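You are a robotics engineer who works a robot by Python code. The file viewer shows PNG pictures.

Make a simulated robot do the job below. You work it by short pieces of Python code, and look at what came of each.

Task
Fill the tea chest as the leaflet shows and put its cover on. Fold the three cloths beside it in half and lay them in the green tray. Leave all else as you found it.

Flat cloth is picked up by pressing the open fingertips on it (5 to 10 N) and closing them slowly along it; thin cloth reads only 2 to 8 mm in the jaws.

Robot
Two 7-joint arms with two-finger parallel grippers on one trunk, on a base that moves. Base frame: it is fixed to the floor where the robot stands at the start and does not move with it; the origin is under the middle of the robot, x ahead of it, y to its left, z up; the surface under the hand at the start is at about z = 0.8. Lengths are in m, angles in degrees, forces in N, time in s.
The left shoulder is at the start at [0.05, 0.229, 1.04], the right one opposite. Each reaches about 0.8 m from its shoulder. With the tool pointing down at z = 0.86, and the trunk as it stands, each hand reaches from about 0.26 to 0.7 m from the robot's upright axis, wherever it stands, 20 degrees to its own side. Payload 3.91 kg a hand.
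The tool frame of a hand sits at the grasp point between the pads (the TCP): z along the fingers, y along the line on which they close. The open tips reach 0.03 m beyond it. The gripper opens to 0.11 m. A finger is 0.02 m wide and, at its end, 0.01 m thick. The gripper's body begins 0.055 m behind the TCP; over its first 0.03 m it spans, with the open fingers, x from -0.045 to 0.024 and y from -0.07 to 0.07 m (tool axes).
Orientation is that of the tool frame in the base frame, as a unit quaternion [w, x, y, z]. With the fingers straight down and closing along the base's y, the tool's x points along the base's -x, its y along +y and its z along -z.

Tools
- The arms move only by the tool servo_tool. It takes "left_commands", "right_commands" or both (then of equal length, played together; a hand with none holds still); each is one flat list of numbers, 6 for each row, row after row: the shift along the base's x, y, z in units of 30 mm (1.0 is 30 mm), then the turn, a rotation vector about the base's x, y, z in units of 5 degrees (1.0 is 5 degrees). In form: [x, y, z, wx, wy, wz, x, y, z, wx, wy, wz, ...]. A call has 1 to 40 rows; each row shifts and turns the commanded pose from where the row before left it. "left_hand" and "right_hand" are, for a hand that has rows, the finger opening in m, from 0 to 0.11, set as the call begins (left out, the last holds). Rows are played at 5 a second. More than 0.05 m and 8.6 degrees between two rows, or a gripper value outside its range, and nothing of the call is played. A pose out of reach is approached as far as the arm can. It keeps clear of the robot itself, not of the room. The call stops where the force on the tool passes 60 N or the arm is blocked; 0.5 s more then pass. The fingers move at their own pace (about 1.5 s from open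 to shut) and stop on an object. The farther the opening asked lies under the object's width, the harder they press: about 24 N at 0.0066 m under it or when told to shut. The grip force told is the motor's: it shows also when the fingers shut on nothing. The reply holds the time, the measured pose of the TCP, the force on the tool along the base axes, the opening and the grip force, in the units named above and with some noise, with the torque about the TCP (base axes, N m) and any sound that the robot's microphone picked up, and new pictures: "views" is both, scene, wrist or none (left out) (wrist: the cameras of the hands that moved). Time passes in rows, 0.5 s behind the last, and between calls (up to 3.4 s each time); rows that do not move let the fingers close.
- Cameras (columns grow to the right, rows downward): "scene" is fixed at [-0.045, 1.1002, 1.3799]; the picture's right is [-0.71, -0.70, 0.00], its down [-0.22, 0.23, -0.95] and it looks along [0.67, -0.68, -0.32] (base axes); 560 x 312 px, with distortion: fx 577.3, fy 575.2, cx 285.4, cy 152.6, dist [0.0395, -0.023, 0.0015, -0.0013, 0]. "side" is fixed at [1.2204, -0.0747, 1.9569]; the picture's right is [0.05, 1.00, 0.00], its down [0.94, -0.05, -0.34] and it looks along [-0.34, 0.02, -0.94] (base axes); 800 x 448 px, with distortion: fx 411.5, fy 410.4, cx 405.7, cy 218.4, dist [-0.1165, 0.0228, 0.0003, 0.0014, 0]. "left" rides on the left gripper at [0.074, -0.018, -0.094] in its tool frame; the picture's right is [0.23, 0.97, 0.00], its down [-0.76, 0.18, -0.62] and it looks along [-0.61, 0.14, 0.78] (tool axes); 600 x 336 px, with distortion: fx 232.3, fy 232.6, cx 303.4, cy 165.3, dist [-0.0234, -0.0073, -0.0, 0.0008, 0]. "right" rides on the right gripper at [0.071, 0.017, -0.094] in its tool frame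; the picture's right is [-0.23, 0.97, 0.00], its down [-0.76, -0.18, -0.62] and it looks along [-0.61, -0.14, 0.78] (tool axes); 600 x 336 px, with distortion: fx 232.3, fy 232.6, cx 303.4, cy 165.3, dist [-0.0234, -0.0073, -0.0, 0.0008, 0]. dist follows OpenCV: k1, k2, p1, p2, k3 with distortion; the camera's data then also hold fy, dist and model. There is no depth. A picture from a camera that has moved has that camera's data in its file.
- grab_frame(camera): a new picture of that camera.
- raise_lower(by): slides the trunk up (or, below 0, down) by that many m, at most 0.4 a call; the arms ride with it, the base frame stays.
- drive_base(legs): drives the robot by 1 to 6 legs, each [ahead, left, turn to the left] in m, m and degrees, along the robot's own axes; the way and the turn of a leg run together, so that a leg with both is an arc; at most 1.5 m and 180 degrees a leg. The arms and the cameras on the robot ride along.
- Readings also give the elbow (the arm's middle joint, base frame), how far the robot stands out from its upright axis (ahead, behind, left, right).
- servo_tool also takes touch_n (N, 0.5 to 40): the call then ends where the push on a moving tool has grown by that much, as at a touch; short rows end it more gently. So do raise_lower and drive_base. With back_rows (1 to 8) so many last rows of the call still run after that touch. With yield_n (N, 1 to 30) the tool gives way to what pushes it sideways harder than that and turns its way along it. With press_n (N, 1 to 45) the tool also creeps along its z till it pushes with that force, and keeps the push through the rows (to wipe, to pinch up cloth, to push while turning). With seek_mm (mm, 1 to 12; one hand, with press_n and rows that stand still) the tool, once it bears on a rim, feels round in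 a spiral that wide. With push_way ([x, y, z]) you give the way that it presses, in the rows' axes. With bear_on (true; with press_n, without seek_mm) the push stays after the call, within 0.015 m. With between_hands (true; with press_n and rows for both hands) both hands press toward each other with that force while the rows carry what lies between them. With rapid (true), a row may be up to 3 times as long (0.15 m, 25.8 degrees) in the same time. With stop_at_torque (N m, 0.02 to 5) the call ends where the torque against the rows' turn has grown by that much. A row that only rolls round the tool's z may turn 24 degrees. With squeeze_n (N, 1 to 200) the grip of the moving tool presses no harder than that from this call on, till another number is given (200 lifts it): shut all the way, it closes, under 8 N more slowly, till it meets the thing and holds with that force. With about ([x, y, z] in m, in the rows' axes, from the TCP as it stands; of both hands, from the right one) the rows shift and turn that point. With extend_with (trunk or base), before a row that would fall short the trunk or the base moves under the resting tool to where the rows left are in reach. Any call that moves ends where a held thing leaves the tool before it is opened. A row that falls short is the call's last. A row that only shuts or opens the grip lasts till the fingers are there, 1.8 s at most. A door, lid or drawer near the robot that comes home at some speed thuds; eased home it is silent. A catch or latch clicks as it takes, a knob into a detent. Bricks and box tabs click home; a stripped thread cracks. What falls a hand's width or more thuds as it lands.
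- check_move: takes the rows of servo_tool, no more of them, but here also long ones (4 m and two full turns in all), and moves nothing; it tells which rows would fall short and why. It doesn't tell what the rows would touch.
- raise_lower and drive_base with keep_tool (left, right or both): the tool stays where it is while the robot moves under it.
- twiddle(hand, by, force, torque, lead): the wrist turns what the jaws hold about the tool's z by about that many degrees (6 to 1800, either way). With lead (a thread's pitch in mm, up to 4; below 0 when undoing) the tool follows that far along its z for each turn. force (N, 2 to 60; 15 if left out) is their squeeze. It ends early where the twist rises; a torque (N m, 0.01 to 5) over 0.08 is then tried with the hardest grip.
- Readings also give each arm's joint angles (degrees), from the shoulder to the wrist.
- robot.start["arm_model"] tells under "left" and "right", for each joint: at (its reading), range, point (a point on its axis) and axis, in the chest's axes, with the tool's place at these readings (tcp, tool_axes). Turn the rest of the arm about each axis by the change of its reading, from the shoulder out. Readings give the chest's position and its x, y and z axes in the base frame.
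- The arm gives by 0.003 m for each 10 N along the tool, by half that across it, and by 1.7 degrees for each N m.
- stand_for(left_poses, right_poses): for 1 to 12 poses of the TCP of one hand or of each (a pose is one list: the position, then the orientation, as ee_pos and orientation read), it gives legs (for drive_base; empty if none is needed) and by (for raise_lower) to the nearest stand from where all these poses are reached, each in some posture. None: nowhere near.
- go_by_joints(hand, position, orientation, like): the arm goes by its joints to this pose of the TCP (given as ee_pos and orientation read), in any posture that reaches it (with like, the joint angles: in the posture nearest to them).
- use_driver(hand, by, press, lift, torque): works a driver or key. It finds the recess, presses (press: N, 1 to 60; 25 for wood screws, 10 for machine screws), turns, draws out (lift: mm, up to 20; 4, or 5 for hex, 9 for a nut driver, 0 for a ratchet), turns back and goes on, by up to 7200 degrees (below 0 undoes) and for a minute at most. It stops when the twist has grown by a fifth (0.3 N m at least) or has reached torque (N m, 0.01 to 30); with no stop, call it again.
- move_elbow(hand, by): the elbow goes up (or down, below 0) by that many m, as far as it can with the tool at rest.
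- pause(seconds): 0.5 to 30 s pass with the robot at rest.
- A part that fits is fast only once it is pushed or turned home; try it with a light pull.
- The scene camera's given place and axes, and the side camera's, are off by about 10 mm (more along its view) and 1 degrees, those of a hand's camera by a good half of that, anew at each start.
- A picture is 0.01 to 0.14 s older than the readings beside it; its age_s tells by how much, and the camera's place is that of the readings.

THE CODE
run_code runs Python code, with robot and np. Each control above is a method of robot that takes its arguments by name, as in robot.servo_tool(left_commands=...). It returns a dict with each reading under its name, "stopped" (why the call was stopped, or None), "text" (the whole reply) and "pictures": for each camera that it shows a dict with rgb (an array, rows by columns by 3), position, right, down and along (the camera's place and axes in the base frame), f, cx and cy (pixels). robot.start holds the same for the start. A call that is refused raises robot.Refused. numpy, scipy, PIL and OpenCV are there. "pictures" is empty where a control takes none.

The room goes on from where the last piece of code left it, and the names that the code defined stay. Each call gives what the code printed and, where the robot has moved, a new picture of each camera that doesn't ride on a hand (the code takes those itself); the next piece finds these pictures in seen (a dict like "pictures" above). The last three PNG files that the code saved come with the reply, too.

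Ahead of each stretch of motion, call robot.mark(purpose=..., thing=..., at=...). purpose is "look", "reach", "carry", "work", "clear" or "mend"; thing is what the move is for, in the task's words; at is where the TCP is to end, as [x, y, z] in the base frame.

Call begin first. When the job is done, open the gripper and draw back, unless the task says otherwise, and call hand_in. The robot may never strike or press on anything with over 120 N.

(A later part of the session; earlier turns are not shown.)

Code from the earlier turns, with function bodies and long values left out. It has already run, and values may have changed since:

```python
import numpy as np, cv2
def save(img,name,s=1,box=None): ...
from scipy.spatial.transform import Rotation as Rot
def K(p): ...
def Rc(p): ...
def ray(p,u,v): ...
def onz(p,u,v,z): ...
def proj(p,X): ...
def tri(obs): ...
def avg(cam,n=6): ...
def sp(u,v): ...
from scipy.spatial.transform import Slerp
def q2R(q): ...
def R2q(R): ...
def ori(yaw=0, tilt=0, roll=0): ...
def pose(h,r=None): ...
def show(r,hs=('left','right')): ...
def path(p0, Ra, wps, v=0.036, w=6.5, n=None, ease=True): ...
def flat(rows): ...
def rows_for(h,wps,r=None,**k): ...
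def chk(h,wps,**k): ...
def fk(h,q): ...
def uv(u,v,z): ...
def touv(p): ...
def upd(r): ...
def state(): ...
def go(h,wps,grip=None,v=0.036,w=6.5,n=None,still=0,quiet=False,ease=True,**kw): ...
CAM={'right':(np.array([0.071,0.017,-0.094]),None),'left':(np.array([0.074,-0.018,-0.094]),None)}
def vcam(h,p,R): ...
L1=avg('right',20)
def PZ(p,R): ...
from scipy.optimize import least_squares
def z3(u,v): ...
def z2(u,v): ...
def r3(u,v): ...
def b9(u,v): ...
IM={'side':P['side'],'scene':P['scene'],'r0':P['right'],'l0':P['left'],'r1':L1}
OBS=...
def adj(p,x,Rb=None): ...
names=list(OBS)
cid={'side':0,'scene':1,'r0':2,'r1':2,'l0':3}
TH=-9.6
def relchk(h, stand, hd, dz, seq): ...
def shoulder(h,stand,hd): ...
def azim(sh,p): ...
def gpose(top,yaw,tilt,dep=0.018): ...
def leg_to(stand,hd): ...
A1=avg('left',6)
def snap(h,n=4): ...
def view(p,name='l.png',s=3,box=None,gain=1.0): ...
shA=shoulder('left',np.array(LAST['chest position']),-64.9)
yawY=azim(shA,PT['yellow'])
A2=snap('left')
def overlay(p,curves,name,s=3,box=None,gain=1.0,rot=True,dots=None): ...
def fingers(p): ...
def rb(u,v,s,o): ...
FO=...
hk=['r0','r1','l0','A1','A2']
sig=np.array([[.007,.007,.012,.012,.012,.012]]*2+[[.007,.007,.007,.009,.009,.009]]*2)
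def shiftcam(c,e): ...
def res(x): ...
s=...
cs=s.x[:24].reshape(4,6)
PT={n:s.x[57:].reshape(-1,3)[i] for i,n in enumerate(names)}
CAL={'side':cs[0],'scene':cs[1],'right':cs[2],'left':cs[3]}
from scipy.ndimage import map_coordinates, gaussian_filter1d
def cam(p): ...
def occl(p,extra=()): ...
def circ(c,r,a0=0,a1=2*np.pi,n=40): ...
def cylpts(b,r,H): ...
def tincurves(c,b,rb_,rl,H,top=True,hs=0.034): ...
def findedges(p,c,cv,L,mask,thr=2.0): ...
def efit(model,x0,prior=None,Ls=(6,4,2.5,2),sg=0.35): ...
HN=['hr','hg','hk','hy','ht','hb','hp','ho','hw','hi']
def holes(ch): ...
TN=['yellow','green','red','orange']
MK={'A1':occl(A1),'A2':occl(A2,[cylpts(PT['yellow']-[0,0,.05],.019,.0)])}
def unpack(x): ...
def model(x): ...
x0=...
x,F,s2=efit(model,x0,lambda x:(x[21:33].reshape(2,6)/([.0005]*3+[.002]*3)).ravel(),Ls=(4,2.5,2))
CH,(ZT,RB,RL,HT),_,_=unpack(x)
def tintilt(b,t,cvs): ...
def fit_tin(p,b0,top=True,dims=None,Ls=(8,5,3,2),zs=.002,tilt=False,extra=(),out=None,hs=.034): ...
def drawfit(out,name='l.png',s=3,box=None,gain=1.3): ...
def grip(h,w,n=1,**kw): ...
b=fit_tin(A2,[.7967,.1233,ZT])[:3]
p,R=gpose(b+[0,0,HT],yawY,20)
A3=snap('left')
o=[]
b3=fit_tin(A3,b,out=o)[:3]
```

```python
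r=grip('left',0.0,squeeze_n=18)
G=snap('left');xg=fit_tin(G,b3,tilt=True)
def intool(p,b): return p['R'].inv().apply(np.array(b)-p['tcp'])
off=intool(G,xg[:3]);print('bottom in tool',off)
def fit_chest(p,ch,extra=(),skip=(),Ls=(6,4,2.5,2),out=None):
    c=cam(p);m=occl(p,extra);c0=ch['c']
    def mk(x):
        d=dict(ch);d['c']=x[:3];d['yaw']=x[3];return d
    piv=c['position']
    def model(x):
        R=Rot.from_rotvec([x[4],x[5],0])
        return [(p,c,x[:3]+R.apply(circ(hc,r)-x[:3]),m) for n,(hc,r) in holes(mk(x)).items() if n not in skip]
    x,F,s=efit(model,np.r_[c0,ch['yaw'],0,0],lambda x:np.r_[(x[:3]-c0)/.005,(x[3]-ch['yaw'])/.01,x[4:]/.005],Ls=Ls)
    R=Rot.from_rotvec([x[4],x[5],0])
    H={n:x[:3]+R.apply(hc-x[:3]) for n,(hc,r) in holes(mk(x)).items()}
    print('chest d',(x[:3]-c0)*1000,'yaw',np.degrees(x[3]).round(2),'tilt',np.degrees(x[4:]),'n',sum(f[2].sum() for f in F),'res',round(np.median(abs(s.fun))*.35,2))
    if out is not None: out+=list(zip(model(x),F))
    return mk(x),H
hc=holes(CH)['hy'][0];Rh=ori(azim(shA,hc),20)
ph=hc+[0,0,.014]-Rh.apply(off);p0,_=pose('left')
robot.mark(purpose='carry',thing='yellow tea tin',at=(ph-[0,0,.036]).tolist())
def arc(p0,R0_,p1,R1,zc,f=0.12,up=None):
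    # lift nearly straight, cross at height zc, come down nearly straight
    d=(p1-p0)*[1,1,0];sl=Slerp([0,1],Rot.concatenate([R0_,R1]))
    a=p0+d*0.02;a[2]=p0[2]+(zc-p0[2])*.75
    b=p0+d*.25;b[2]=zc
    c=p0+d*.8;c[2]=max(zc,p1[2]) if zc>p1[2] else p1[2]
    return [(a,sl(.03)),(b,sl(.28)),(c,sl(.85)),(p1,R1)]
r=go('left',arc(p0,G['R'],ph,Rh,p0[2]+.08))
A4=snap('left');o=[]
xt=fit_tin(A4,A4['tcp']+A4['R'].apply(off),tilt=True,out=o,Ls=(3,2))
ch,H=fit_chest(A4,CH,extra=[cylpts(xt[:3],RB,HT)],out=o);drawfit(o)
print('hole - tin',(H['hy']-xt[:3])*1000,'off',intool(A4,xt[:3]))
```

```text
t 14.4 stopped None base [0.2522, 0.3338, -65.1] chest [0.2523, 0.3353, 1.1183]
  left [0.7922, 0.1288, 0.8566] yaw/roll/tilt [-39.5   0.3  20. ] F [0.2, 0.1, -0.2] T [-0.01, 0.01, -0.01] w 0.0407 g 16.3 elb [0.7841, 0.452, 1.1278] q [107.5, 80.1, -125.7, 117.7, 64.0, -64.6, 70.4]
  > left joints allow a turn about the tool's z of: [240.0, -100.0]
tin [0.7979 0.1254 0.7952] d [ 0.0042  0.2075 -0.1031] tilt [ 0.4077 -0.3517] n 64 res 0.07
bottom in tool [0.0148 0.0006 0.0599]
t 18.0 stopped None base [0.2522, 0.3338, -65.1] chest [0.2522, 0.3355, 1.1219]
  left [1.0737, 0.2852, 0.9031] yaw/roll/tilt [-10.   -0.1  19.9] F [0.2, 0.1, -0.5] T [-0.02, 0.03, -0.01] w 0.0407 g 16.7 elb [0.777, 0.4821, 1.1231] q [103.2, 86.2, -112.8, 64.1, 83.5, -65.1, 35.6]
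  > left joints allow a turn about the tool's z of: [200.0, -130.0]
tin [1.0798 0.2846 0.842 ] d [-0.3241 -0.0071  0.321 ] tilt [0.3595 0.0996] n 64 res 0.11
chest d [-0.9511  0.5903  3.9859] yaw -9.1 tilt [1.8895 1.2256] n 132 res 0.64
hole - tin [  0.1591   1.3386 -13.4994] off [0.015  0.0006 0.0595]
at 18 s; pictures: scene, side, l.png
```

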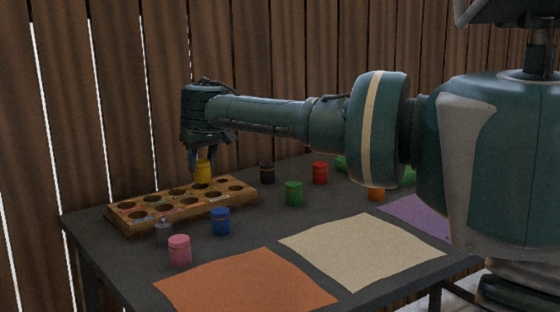

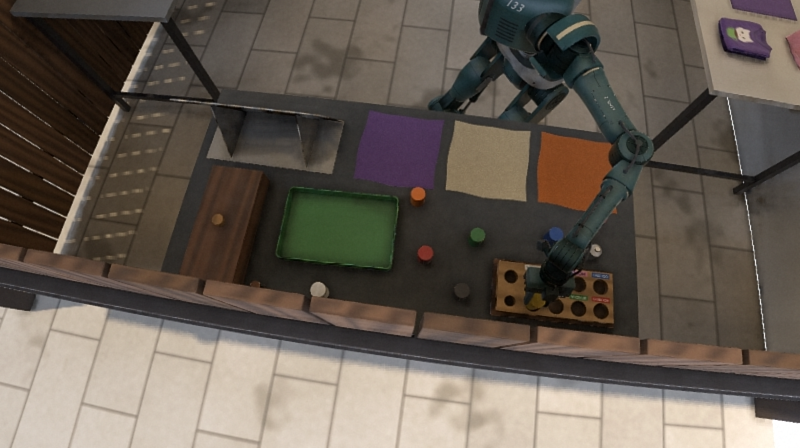

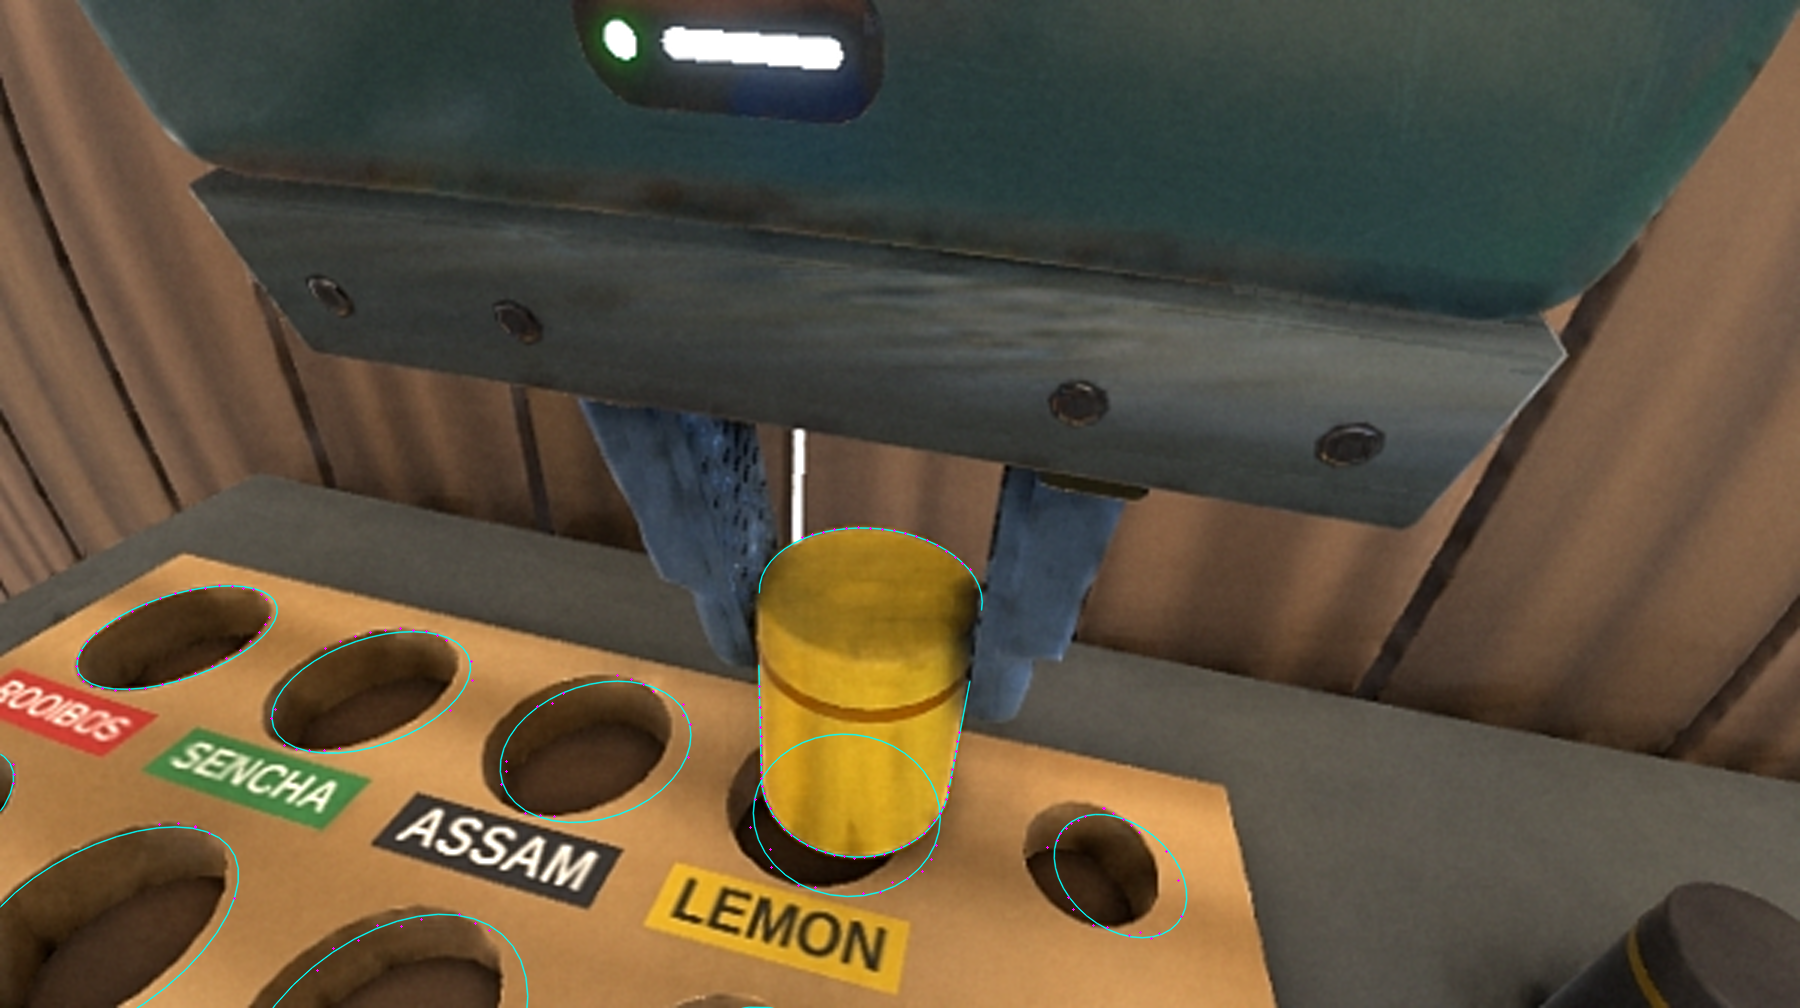

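```python
def coarse_chest(p,ch,m,skip=(),rng=.016):
    c=cam(p);g=cv2.GaussianBlur(p['rgb'][...,0].astype(np.float32),(0,0),1.0);g=np.log(g+20)
    hs=[(hc,r) for n,(hc,r) in holes(ch).items() if n not in skip]
    Xi=np.vstack([circ(hc,r-.002,n=20) for hc,r in hs]);Xo=np.vstack([circ(hc,r+.002,n=20) for hc,r in hs]);N=len(Xi);X=np.vstack([Xi,Xo])
    best=(-9,None)
    for dz in np.arange(-.008,.0081,.002):
      for dx in np.arange(-rng,rng+1e-4,.002):
        for dy in np.arange(-rng,rng+1e-4,.002):
            Y=(X+[dx,dy,dz]-c['position'])@Rc(c);n=Y[:,:2]/np.maximum(Y[:,2:],.01);r2=(n**2).sum(1,keepdims=True)
            n=n*(1+c['dist'][0]*r2+c['dist'][1]*r2**2);q=np.round(n*[c['f'],c['fy']]+[c['cx'],c['cy']]).astype(int)
            ok=(q[:,0]>=0)&(q[:,0]<600)&(q[:,1]>=0)&(q[:,1]<336)&(r2[:,0]<3);q=np.clip(q,0,[599,335]);ok&=m[q[:,1],q[:,0]]==0
            v=g[q[:,1],q[:,0]];k=ok[:N]&ok[N:]
            sc=np.clip(v[N:]-v[:N],-.3,.3)[k].sum()/(k.sum()+10)
            if sc>best[0]: best=(sc,np.array([dx,dy,dz]))
    d=dict(ch);d['c']=ch['c']+best[1];return d
def chest_in(p,ch,extra=(),skip=(),out=None):
    c2=coarse_chest(p,ch,occl(p,extra),skip);print('coarse',(c2['c']-ch['c'])*1000)
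    return fit_chest(p,c2,extra,skip,Ls=(4,3,2,2),out=out)
o=[];xt=fit_tin(A4,A4['tcp']+A4['R'].apply(off),tilt=True,out=o,Ls=(3,2))
ch,H=chest_in(A4,CH,extra=[cylpts(xt[:3],RB,HT)],out=o);drawfit(o)
print('hole - tin',(H['hy']-xt[:3])*1000,'off',intool(A4,xt[:3]))
```

```text
tin [1.0798 0.2846 0.842 ] d [-0.3241 -0.0071  0.321 ] tilt [0.3595 0.0996] n 64 res 0.11
coarse [2. 8. 2.]
chest d [-0.4992 -0.8855 -0.5278] yaw -9.51 tilt [ 0.5002 -0.3851] n 227 res 0.19
hole - tin [  2.1501   7.6546 -13.7071] off [0.015  0.0006 0.0595]
at 18 s; pictures: l.png
```

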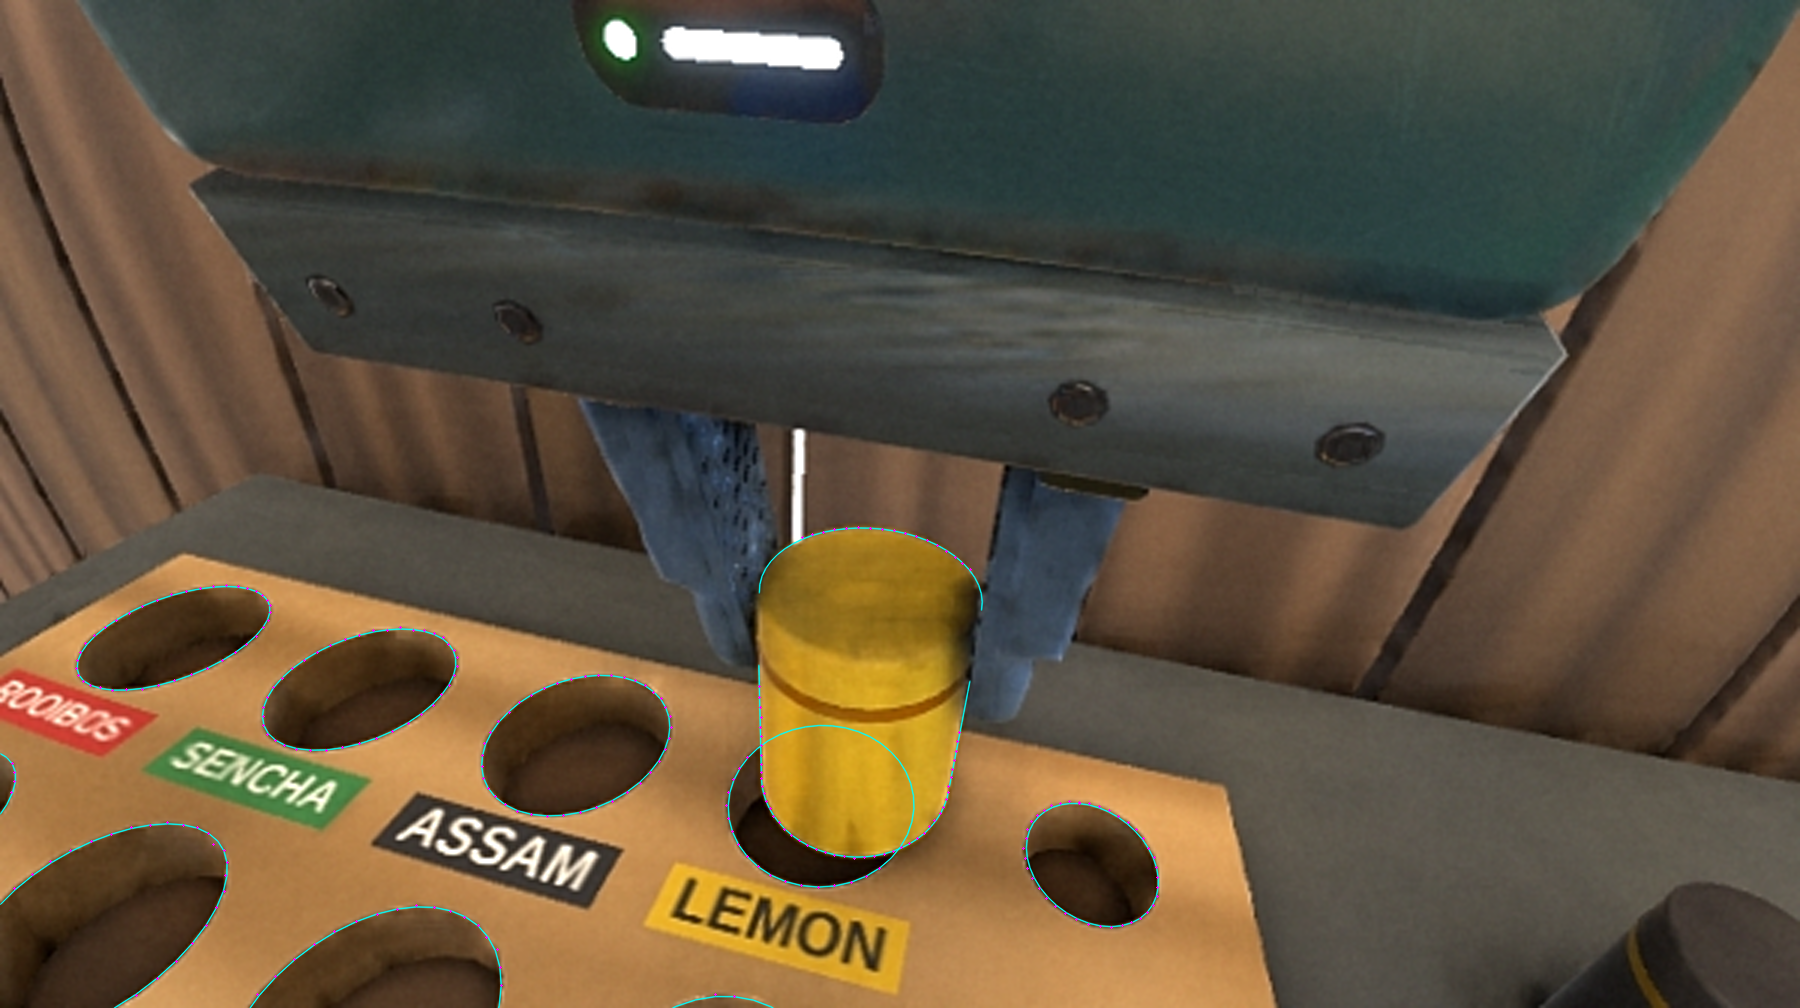

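```python
# hole depth from the far floor edge
c=cam(A4)
def md(x):
    o=[]
    for n in('hg','hk','ho','hp'):
        d=H[n]-c['position'];az=np.arctan2(d[1],d[0]);o.append((A4,c,circ(H[n]-[0,0,x[0]],.0223,az-.6,az+.6,15),None))
    return o
xx,_,s_=efit(md,[.022],Ls=(5,3,2));print('depth',xx,np.median(abs(s_.fun))*.35)
CH=ch
d=H['hy']-xt[:3];p0,R_=pose('left')
r=go('left',[(p0+[d[0],d[1],d[2]+.004],None)],n=3,ease=False)
A5=snap('left');o=[];xt=fit_tin(A5,A5['tcp']+A5['R'].apply(off),tilt=True,out=o,Ls=(3,2))
ch,H=fit_chest(A5,CH,extra=[cylpts(xt[:3],RB,HT)],out=o,Ls=(4,3,2));drawfit(o)
d=H['hy']-xt[:3];print('hole - tin',d*1000)
```

```text
depth [0.019] 0.34376480579395324
t 18.9 stopped None base [0.2522, 0.3338, -65.1] chest [0.2523, 0.3355, 1.1219]
  left [1.0756, 0.294, 0.8925] yaw/roll/tilt [-10.    0.   19.9] F [0.2, 0.1, -0.6] T [-0.01, 0.03, 0.01] w 0.0407 g 16.5 elb [0.7761, 0.485, 1.122] q [101.8, 86.8, -113.3, 63.6, 84.4, -63.2, 34.7]
  > left joints allow a turn about the tool's z of: [200.0, -130.0]
tin [1.0818 0.2936 0.8314] d [-0.3099  0.0431  0.3035] tilt [ 0.2693 -0.2751] n 65 res 0.12
chest d [ 0.1049  0.0516 -0.1544] yaw -9.49 tilt [ 0.5441 -0.3919] n 226 res 0.19
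hole - tin [ 0.3541 -1.2586 -3.2937]
at 19 s; pictures: scene, side, l.png
```

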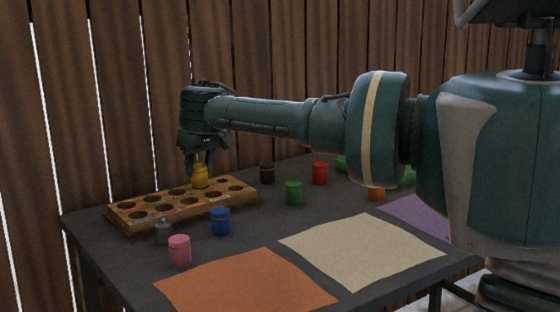

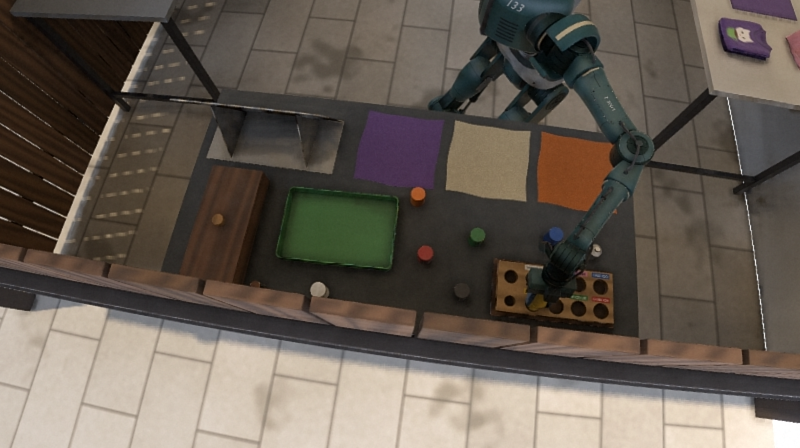

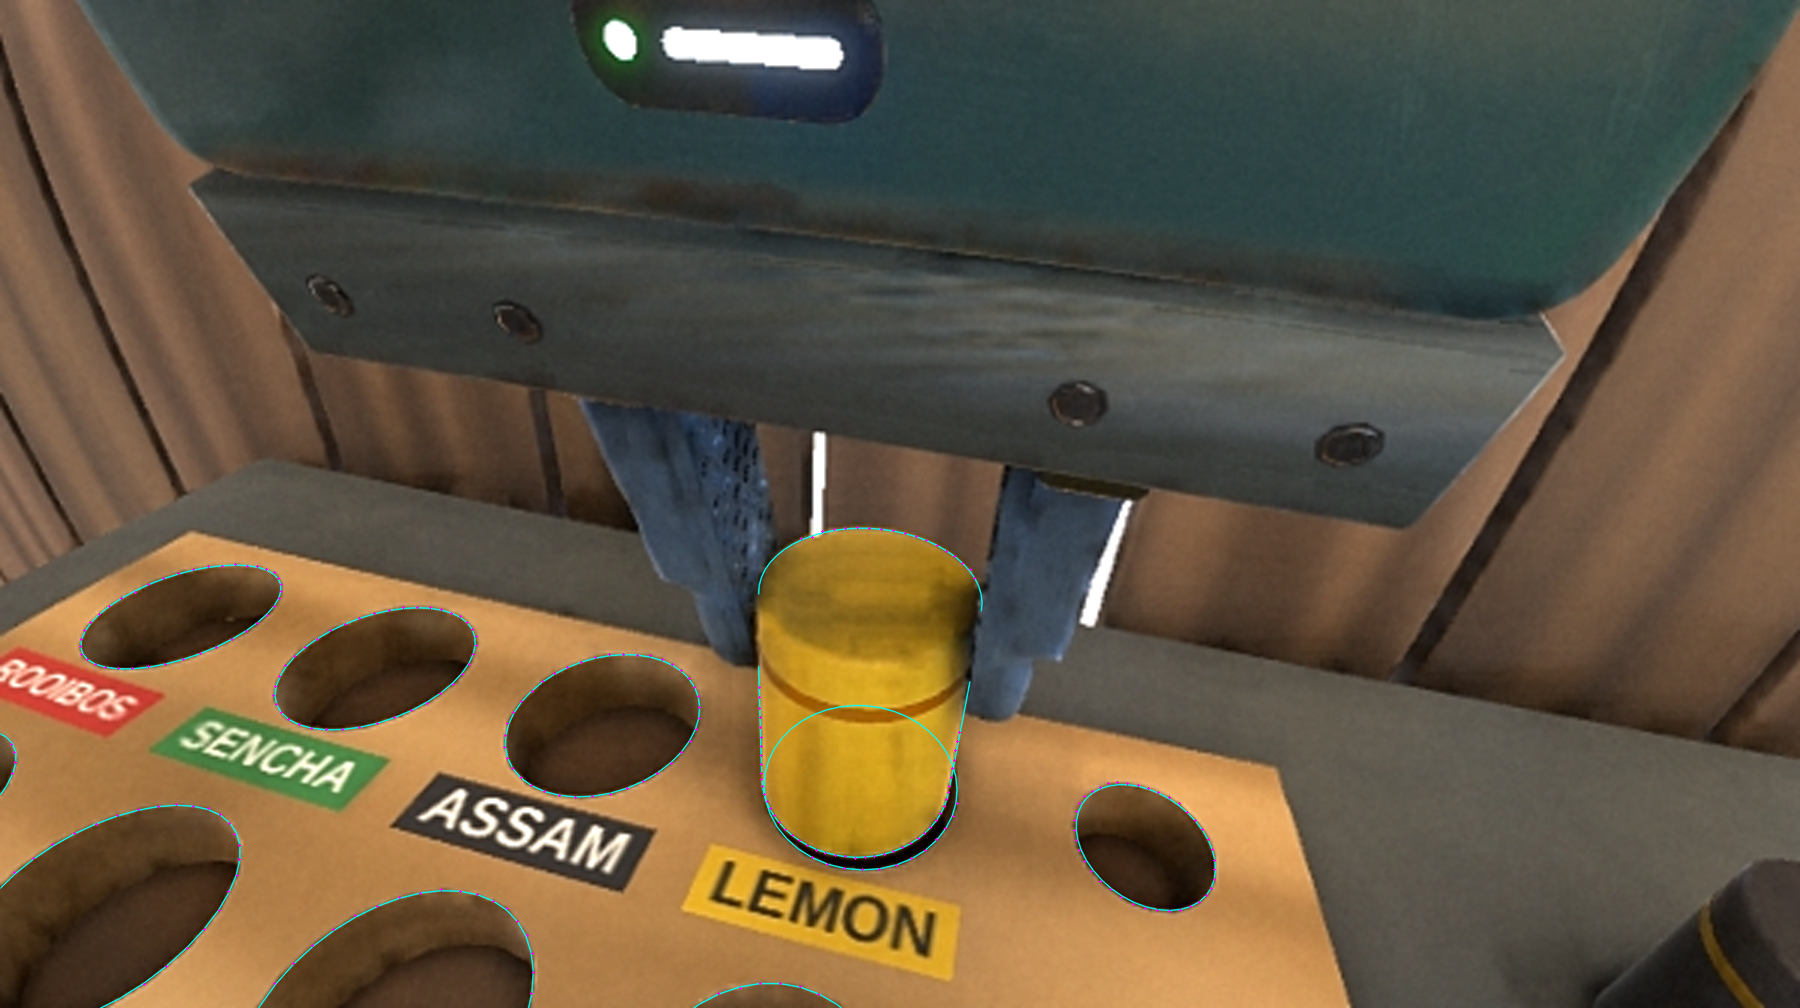

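```python
print(ph,p0,A5['tcp'],A5['tcp']-p0)
p0,R_=pose('left')
r=go('left',[(p0+[d[0]*.8,d[1]*.8,-.002],None),(p0+[d[0]*.8,d[1]*.8,-.012],None),(p0+[d[0]*.8,d[1]*.8,d[2]-.024],None)],n=7,ease=False,touch_n=4)
print('sunk',pose('left')[0][2]-p0[2]-d[2])
A6=snap('left');view(A6)
```

```text
[1.0737 0.2855 0.9027] [1.0737 0.2852 0.9031] [1.0756 0.294  0.8925] [ 0.0019  0.0088 -0.0106]
t 21.0 stopped stopped in row 7 (left hand): the force on the tool changed by as much as was asked; the commanded pose now lies on the row's line, as far along as the tool got base [0.2522, 0.3338, -65.1] chest [0.252, 0.3355, 1.1218]
  left [1.0757, 0.2923, 0.871] yaw/roll/tilt [-10.1   0.   20. ] F [0.0, 0.2, 0.5] T [0.01, 0.04, -0.01] w 0.0407 g 16.5 elb [0.778, 0.4791, 1.1202] q [98.1, 85.6, -114.4, 62.5, 86.5, -59.1, 35.1]
  > left joints allow a turn about the tool's z of: [200.0, -130.0]
  > stopped in row 7 (left hand): the force on the tool changed by as much as was asked; the commanded pose now lies on the row's line, as far along as the tool got
sunk -0.018206262051618682
at 21 s; pictures: scene, side, l.png
```

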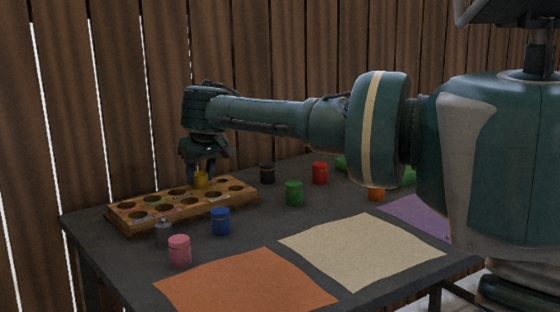

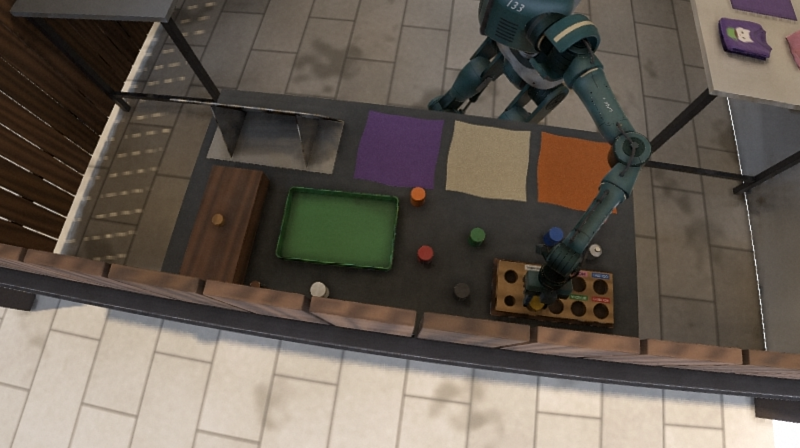

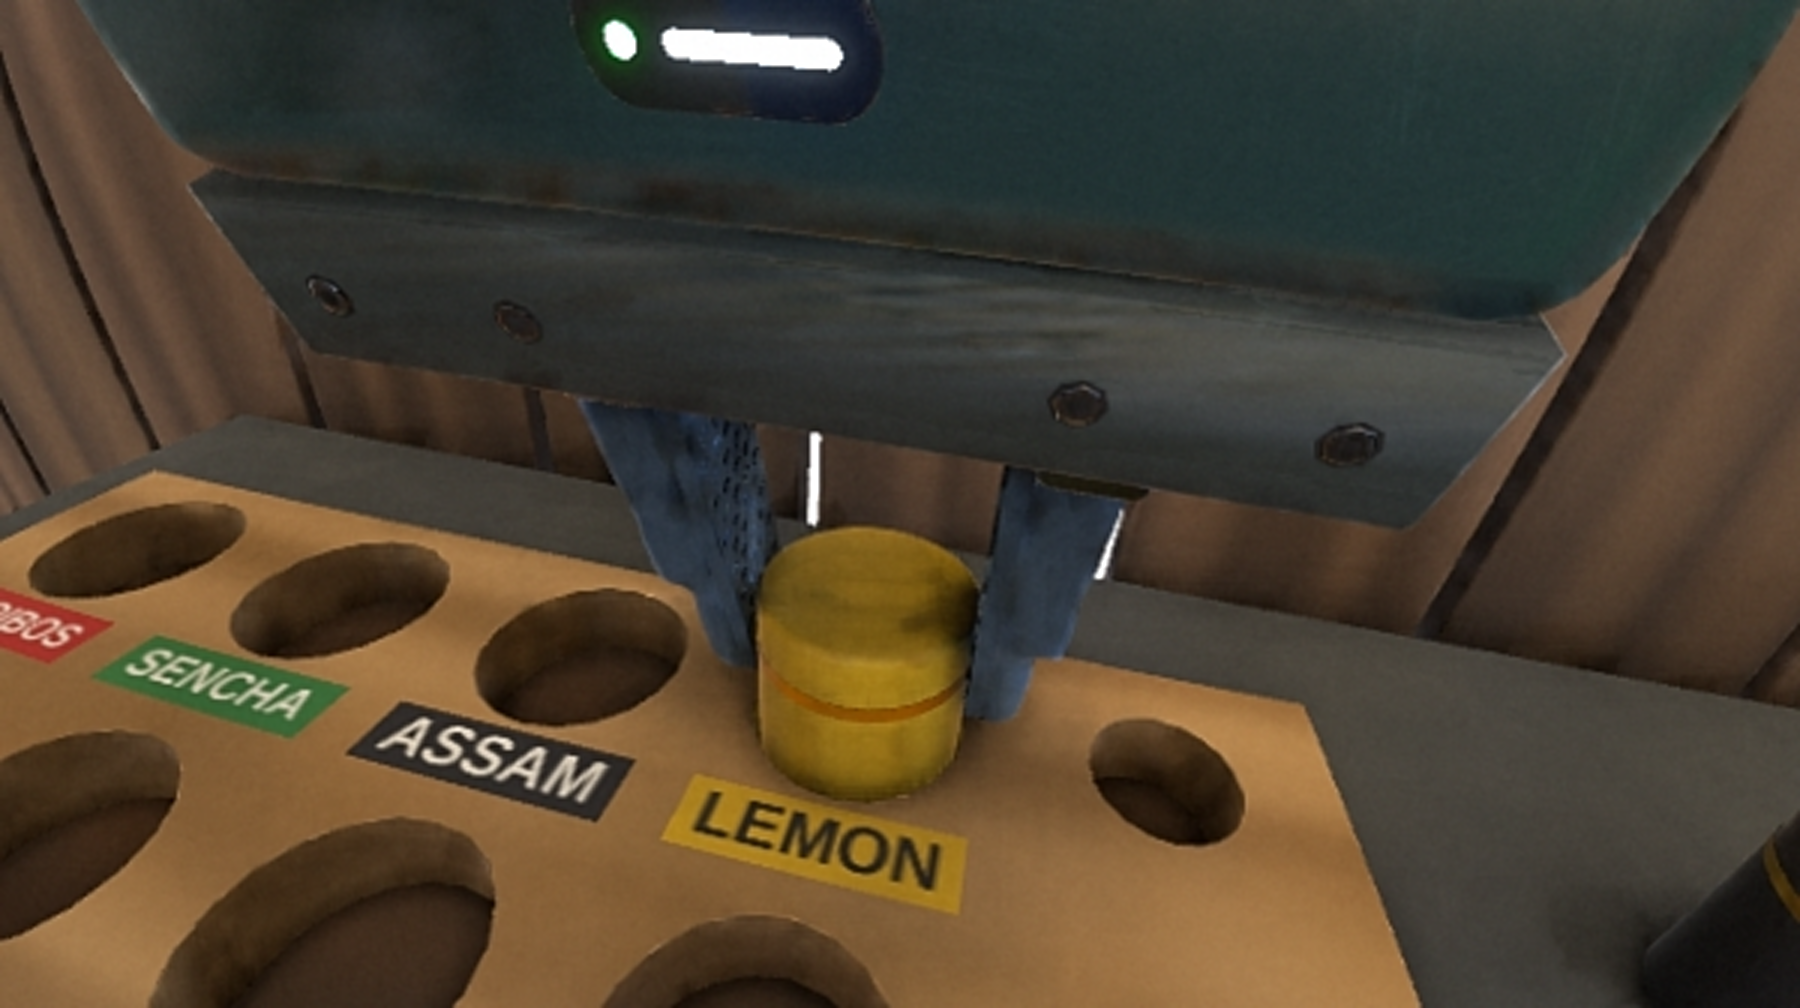

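```python
def release(h,w,thing,at=None,n=1):
    p,_=pose(h);robot.mark(purpose='clear',thing=thing,at=(p+[0,0,.05]).tolist())
    return grip(h,w,n)
def to_hover(name,top,yaw,tilt=20,back=.05,zc=None,w=None,dep=.018):
    p,R=gpose(top,yaw,tilt,dep);ph=p-R.apply([0,0,back]);p0,Ra=pose('left')
    robot.mark(purpose='reach',thing=name,at=p.tolist())
    zc=zc or max(p0[2]+.045,ph[2])
    return go('left',arc(p0,Ra,ph,R,zc),grip=w)
def coarse_tin(p,b0,dims=None,rng=.014,top=True):
    rb_,rl,H_=dims or (RB,RL,HT);c=cam(p);m=occl(p);im=cv2.GaussianBlur(p['rgb'].astype(np.float32),(0,0),.8);im=np.log(im+20)
    cvs=tincurves(c,np.array(b0),rb_,rl,H_,top);best=(-1,None)
    for dx in np.arange(-rng,rng+1e-4,.001):
        for dy in np.arange(-rng,rng+1e-4,.001):
            sc=[]
            for cv in cvs:
                q=proj(c,cv+[dx,dy,0]);t=np.gradient(q,axis=0);t/=np.linalg.norm(t,axis=1)[:,None];n=np.c_[-t[:,1],t[:,0]]*1.8
                a=np.clip(np.round(q+n).astype(int),0,[599,335]);b=np.clip(np.round(q-n).astype(int),0,[599,335])
                k=(m[a[:,1],a[:,0]]==0)&(m[b[:,1],b[:,0]]==0)
                sc.append(np.minimum(np.linalg.norm(im[a[:,1],a[:,0]]-im[b[:,1],b[:,0]],axis=1),.4)[k])
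            sc=np.concatenate(sc);v=sc.sum()/(len(sc)+8)
            if v>best[0]: best=(v,np.array([dx,dy,0]))
    return np.array(b0)+best[1]
def see_tin(b0,dims=None,name='l.png',**k):
    p=snap('left');o=[];b1=coarse_tin(p,b0,dims);print('coarse',(b1-b0)*1000)
    b=fit_tin(p,b1,dims=dims,out=o,Ls=(3,2,2),**k)[:3];drawfit(o,name);return b,p
release('left',.054,'yellow tea tin')
top=PT['black']+[.001,.006,0];yawK=azim(shA,top)
to_hover('black tea tin',top,yawK)
b,pic=see_tin(np.r_[top[:2],ZT])
```

```text
t 22.0 stopped None base [0.2522, 0.3338, -65.1] chest [0.2522, 0.3355, 1.1219]
  left [1.0756, 0.2923, 0.871] yaw/roll/tilt [-10.1   0.   20. ] F [0.3, 0.2, 0.1] T [-0.02, 0.03, -0.01] w 0.0538 g 0.0 elb [0.778, 0.4791, 1.1202] q [98.1, 85.6, -114.4, 62.5, 86.5, -59.1, 35.2]
  > left joints allow a turn about the tool's z of: [200.0, -130.0]
t 24.3 stopped None base [0.2522, 0.3338, -65.1] chest [0.2521, 0.3355, 1.122]
  left [1.0192, 0.1063, 0.9025] yaw/roll/tilt [-27.1   0.3  20. ] F [0.3, 0.2, -0.2] T [-0.03, 0.03, -0.02] w 0.0538 g 0.0 elb [0.7909, 0.3782, 1.1331] q [97.5, 66.6, -110.6, 61.8, 87.3, -62.8, 35.6]
  > left joints allow a turn about the tool's z of: [200.0, -130.0]
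coarse [1. 1. 0.]
tin [1.043  0.0964 0.7942] d [ 1.1133 -0.0682 -0.6312] tilt [ 0.0004 -0.0001] n 80 res 0.15
at 24 s; pictures: scene, side, l.png
```

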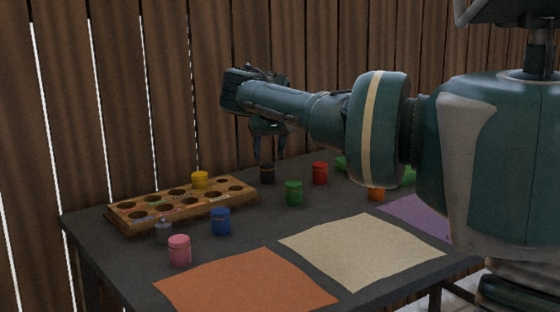

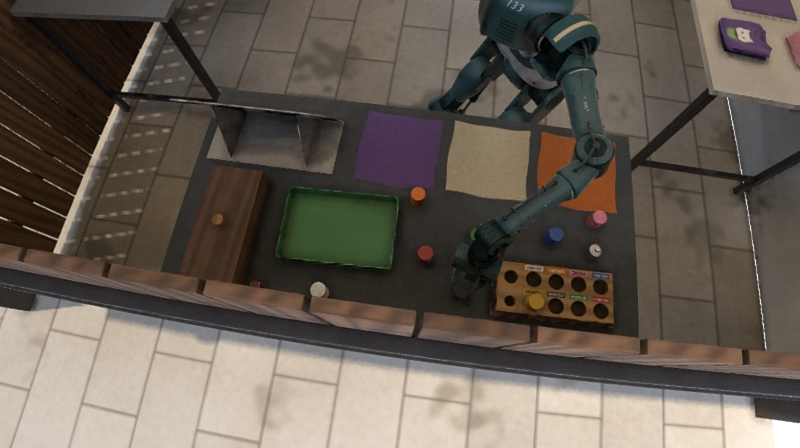

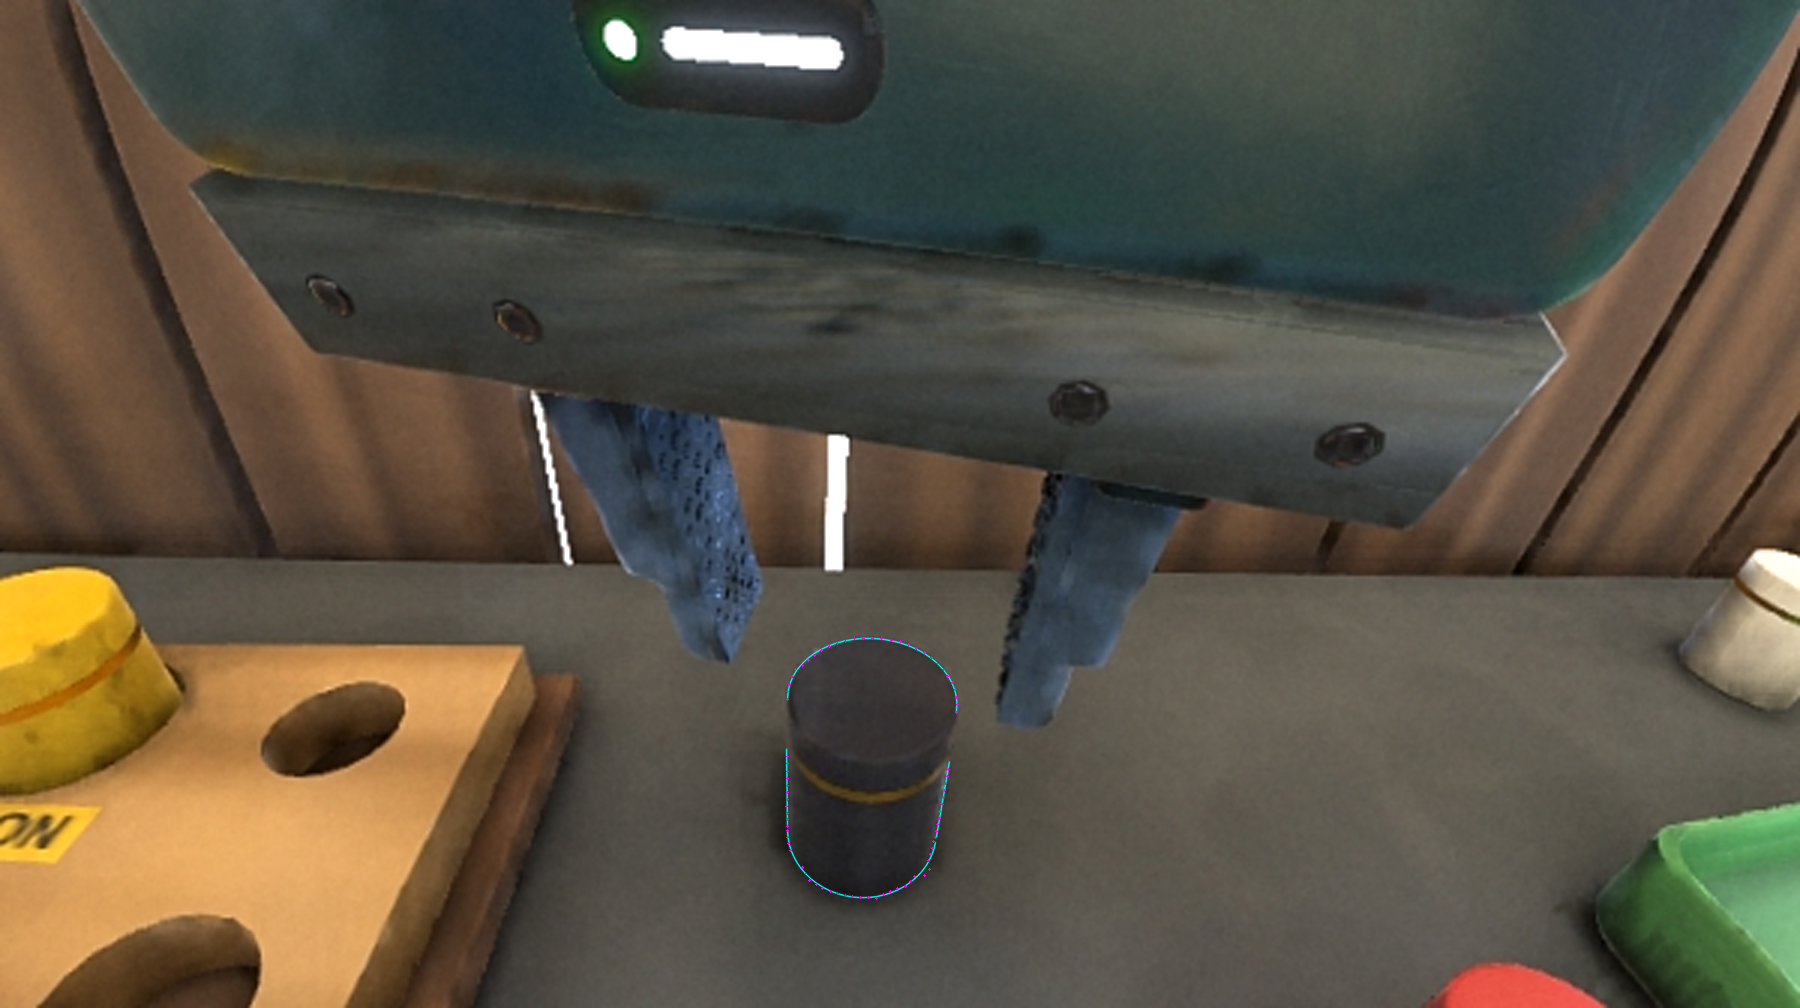

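```python
FILLED=['hy']
def take(b,yaw,tilt=20,H_=None,w=.064,sq=18,dep=.018,dims=None,hs=.034,top=True):
    H_=H_ or HT
    p,R=gpose(b+[0,0,H_],yaw,tilt,dep)
    go('left',[(p,R)],v=0.02,grip=w,quiet=True)
    r=grip('left',0.0,squeeze_n=sq)
    G=snap('left');xg=fit_tin(G,b,tilt=True,Ls=(5,3,2),dims=dims,hs=hs,top=top)
    off=intool(G,xg[:3]);print('bottom in tool',off);return off
def others(ch):
    Hh=holes(ch);return [cylpts(Hh[n][0],RB+.002,.036) for n in FILLED]
def to_hole(name,hn,off,yaw=None,tilt=20,lift=.085,hov=.007,sh=None):
    hc=holes(CH)[hn][0];Rh=ori(azim(shA if sh is None else sh,hc) if yaw is None else yaw,tilt)
    ph=hc+[0,0,hov]-Rh.apply(off);p0,Ra=pose('left')
    robot.mark(purpose='carry',thing=name,at=(ph-[0,0,hov+.0185]).tolist())
    zc=max(p0[2]+lift,ph[2]+.04);d=(ph-p0)*[1,1,0];sl=Slerp([0,1],Rot.concatenate([Ra,Rh]))
    def W(f,z): q=p0+d*f;q[2]=z;return q
    L=np.linalg.norm(d)
    wps=[(W(.02,p0[2]+(zc-p0[2])*.75),sl(.03)),(W(.25,zc),sl(.3)),(W(1-.03/L,zc),sl(.93)),(W(1-.003/L,zc-.014),sl(1.)),(ph,Rh)]
    return go('left',wps)
def see_hole(hn,off,dims=None,hs=.034,top=True,coarse=True):
    global CH
    p=snap('left');o=[];rb_,rl,H_=dims or (RB,RL,HT)
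    xt=fit_tin(p,p['tcp']+p['R'].apply(off),tilt=True,out=o,Ls=(3,2),dims=dims,hs=hs,top=top,extra=others(CH) if 0 else ())
    ex=[cylpts(xt[:3],rb_,H_)]+others(CH)
    ch,H=(chest_in if coarse else fit_chest)(p,CH,extra=ex,skip=FILLED,out=o);drawfit(o)
    CH=ch;d=H[hn]-xt[:3];print('hole - tin',d*1000,'off',intool(p,xt[:3]));return d
def insert(hn,d,tn=4):
    p0,_=pose('left');h=-d[2]
    dz=[.35*h,.65*h]+list(np.linspace(h+.001,h+.023,5))
    xy=[.7,1,1,1,1,1,1]
    P_=np.array([[d[0]*a,d[1]*a,-z] for a,z in zip(xy,dz)]);rows=np.c_[np.diff(np.vstack([[0,0,0],P_]),axis=0)/.03,np.zeros((7,3))]
    r=upd(robot.servo_tool(left_commands=flat(rows),touch_n=tn));show(r,('left',))
    s=-(pose('left')[0][2]-p0[2]-d[2]);print('sunk',s,'xy err',(pose('left')[0]-p0-d)[:2]*1000)
    if s>.016: FILLED.append(hn)
    return s
off=take(b,yawK)
to_hole('black tea tin','hk',off)
d=see_hole('hk',off)
```

```text
t 27.0 stopped None base [0.2522, 0.3338, -65.1] chest [0.2521, 0.3355, 1.122]
  left [1.0375, 0.0999, 0.8567] yaw/roll/tilt [-27.7  -0.2  20.3] F [0.2, 0.0, -0.1] T [-0.02, 0.03, -0.02] w 0.0407 g 16.4 elb [0.7889, 0.3509, 1.1119] q [88.7, 61.7, -108.7, 51.3, 92.1, -56.1, 29.7]
  > left joints allow a turn about the tool's z of: [200.0, -140.0]
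tin [1.043  0.0973 0.7956] d [-0.0465  0.9521  1.4408] tilt [-0.2005 -0.2534] n 58 res 0.21
bottom in tool [0.0156 0.0005 0.0594]
t 29.9 stopped None base [0.2522, 0.3338, -65.1] chest [0.2523, 0.3353, 1.1228]
  left [1.0862, 0.3558, 0.8969] yaw/roll/tilt [-3.3 -0.1 20.1] F [0.1, 0.2, -0.7] T [-0.02, 0.01, 0.0] w 0.0407 g 16.0 elb [0.7648, 0.5121, 1.1181] q [98.6, 92.2, -108.0, 62.1, 82.8, -64.7, 34.7]
  > left joints allow a turn about the tool's z of: [200.0, -130.0]
tin [1.0924 0.3561 0.8351] d [ 0.3975  0.3061 -0.6857] tilt [0.9406 0.4397] n 64 res 0.13
coarse [0. 2. 0.]
chest d [-0.2179 -1.3892 -0.2576] yaw -9.22 tilt [ 0.8133 -0.164 ] n 188 res 0.22
hole - tin [-0.0091 -0.0902 -6.5569] off [0.0154 0.0008 0.0602]
at 30 s; pictures: scene, side, l.png
```

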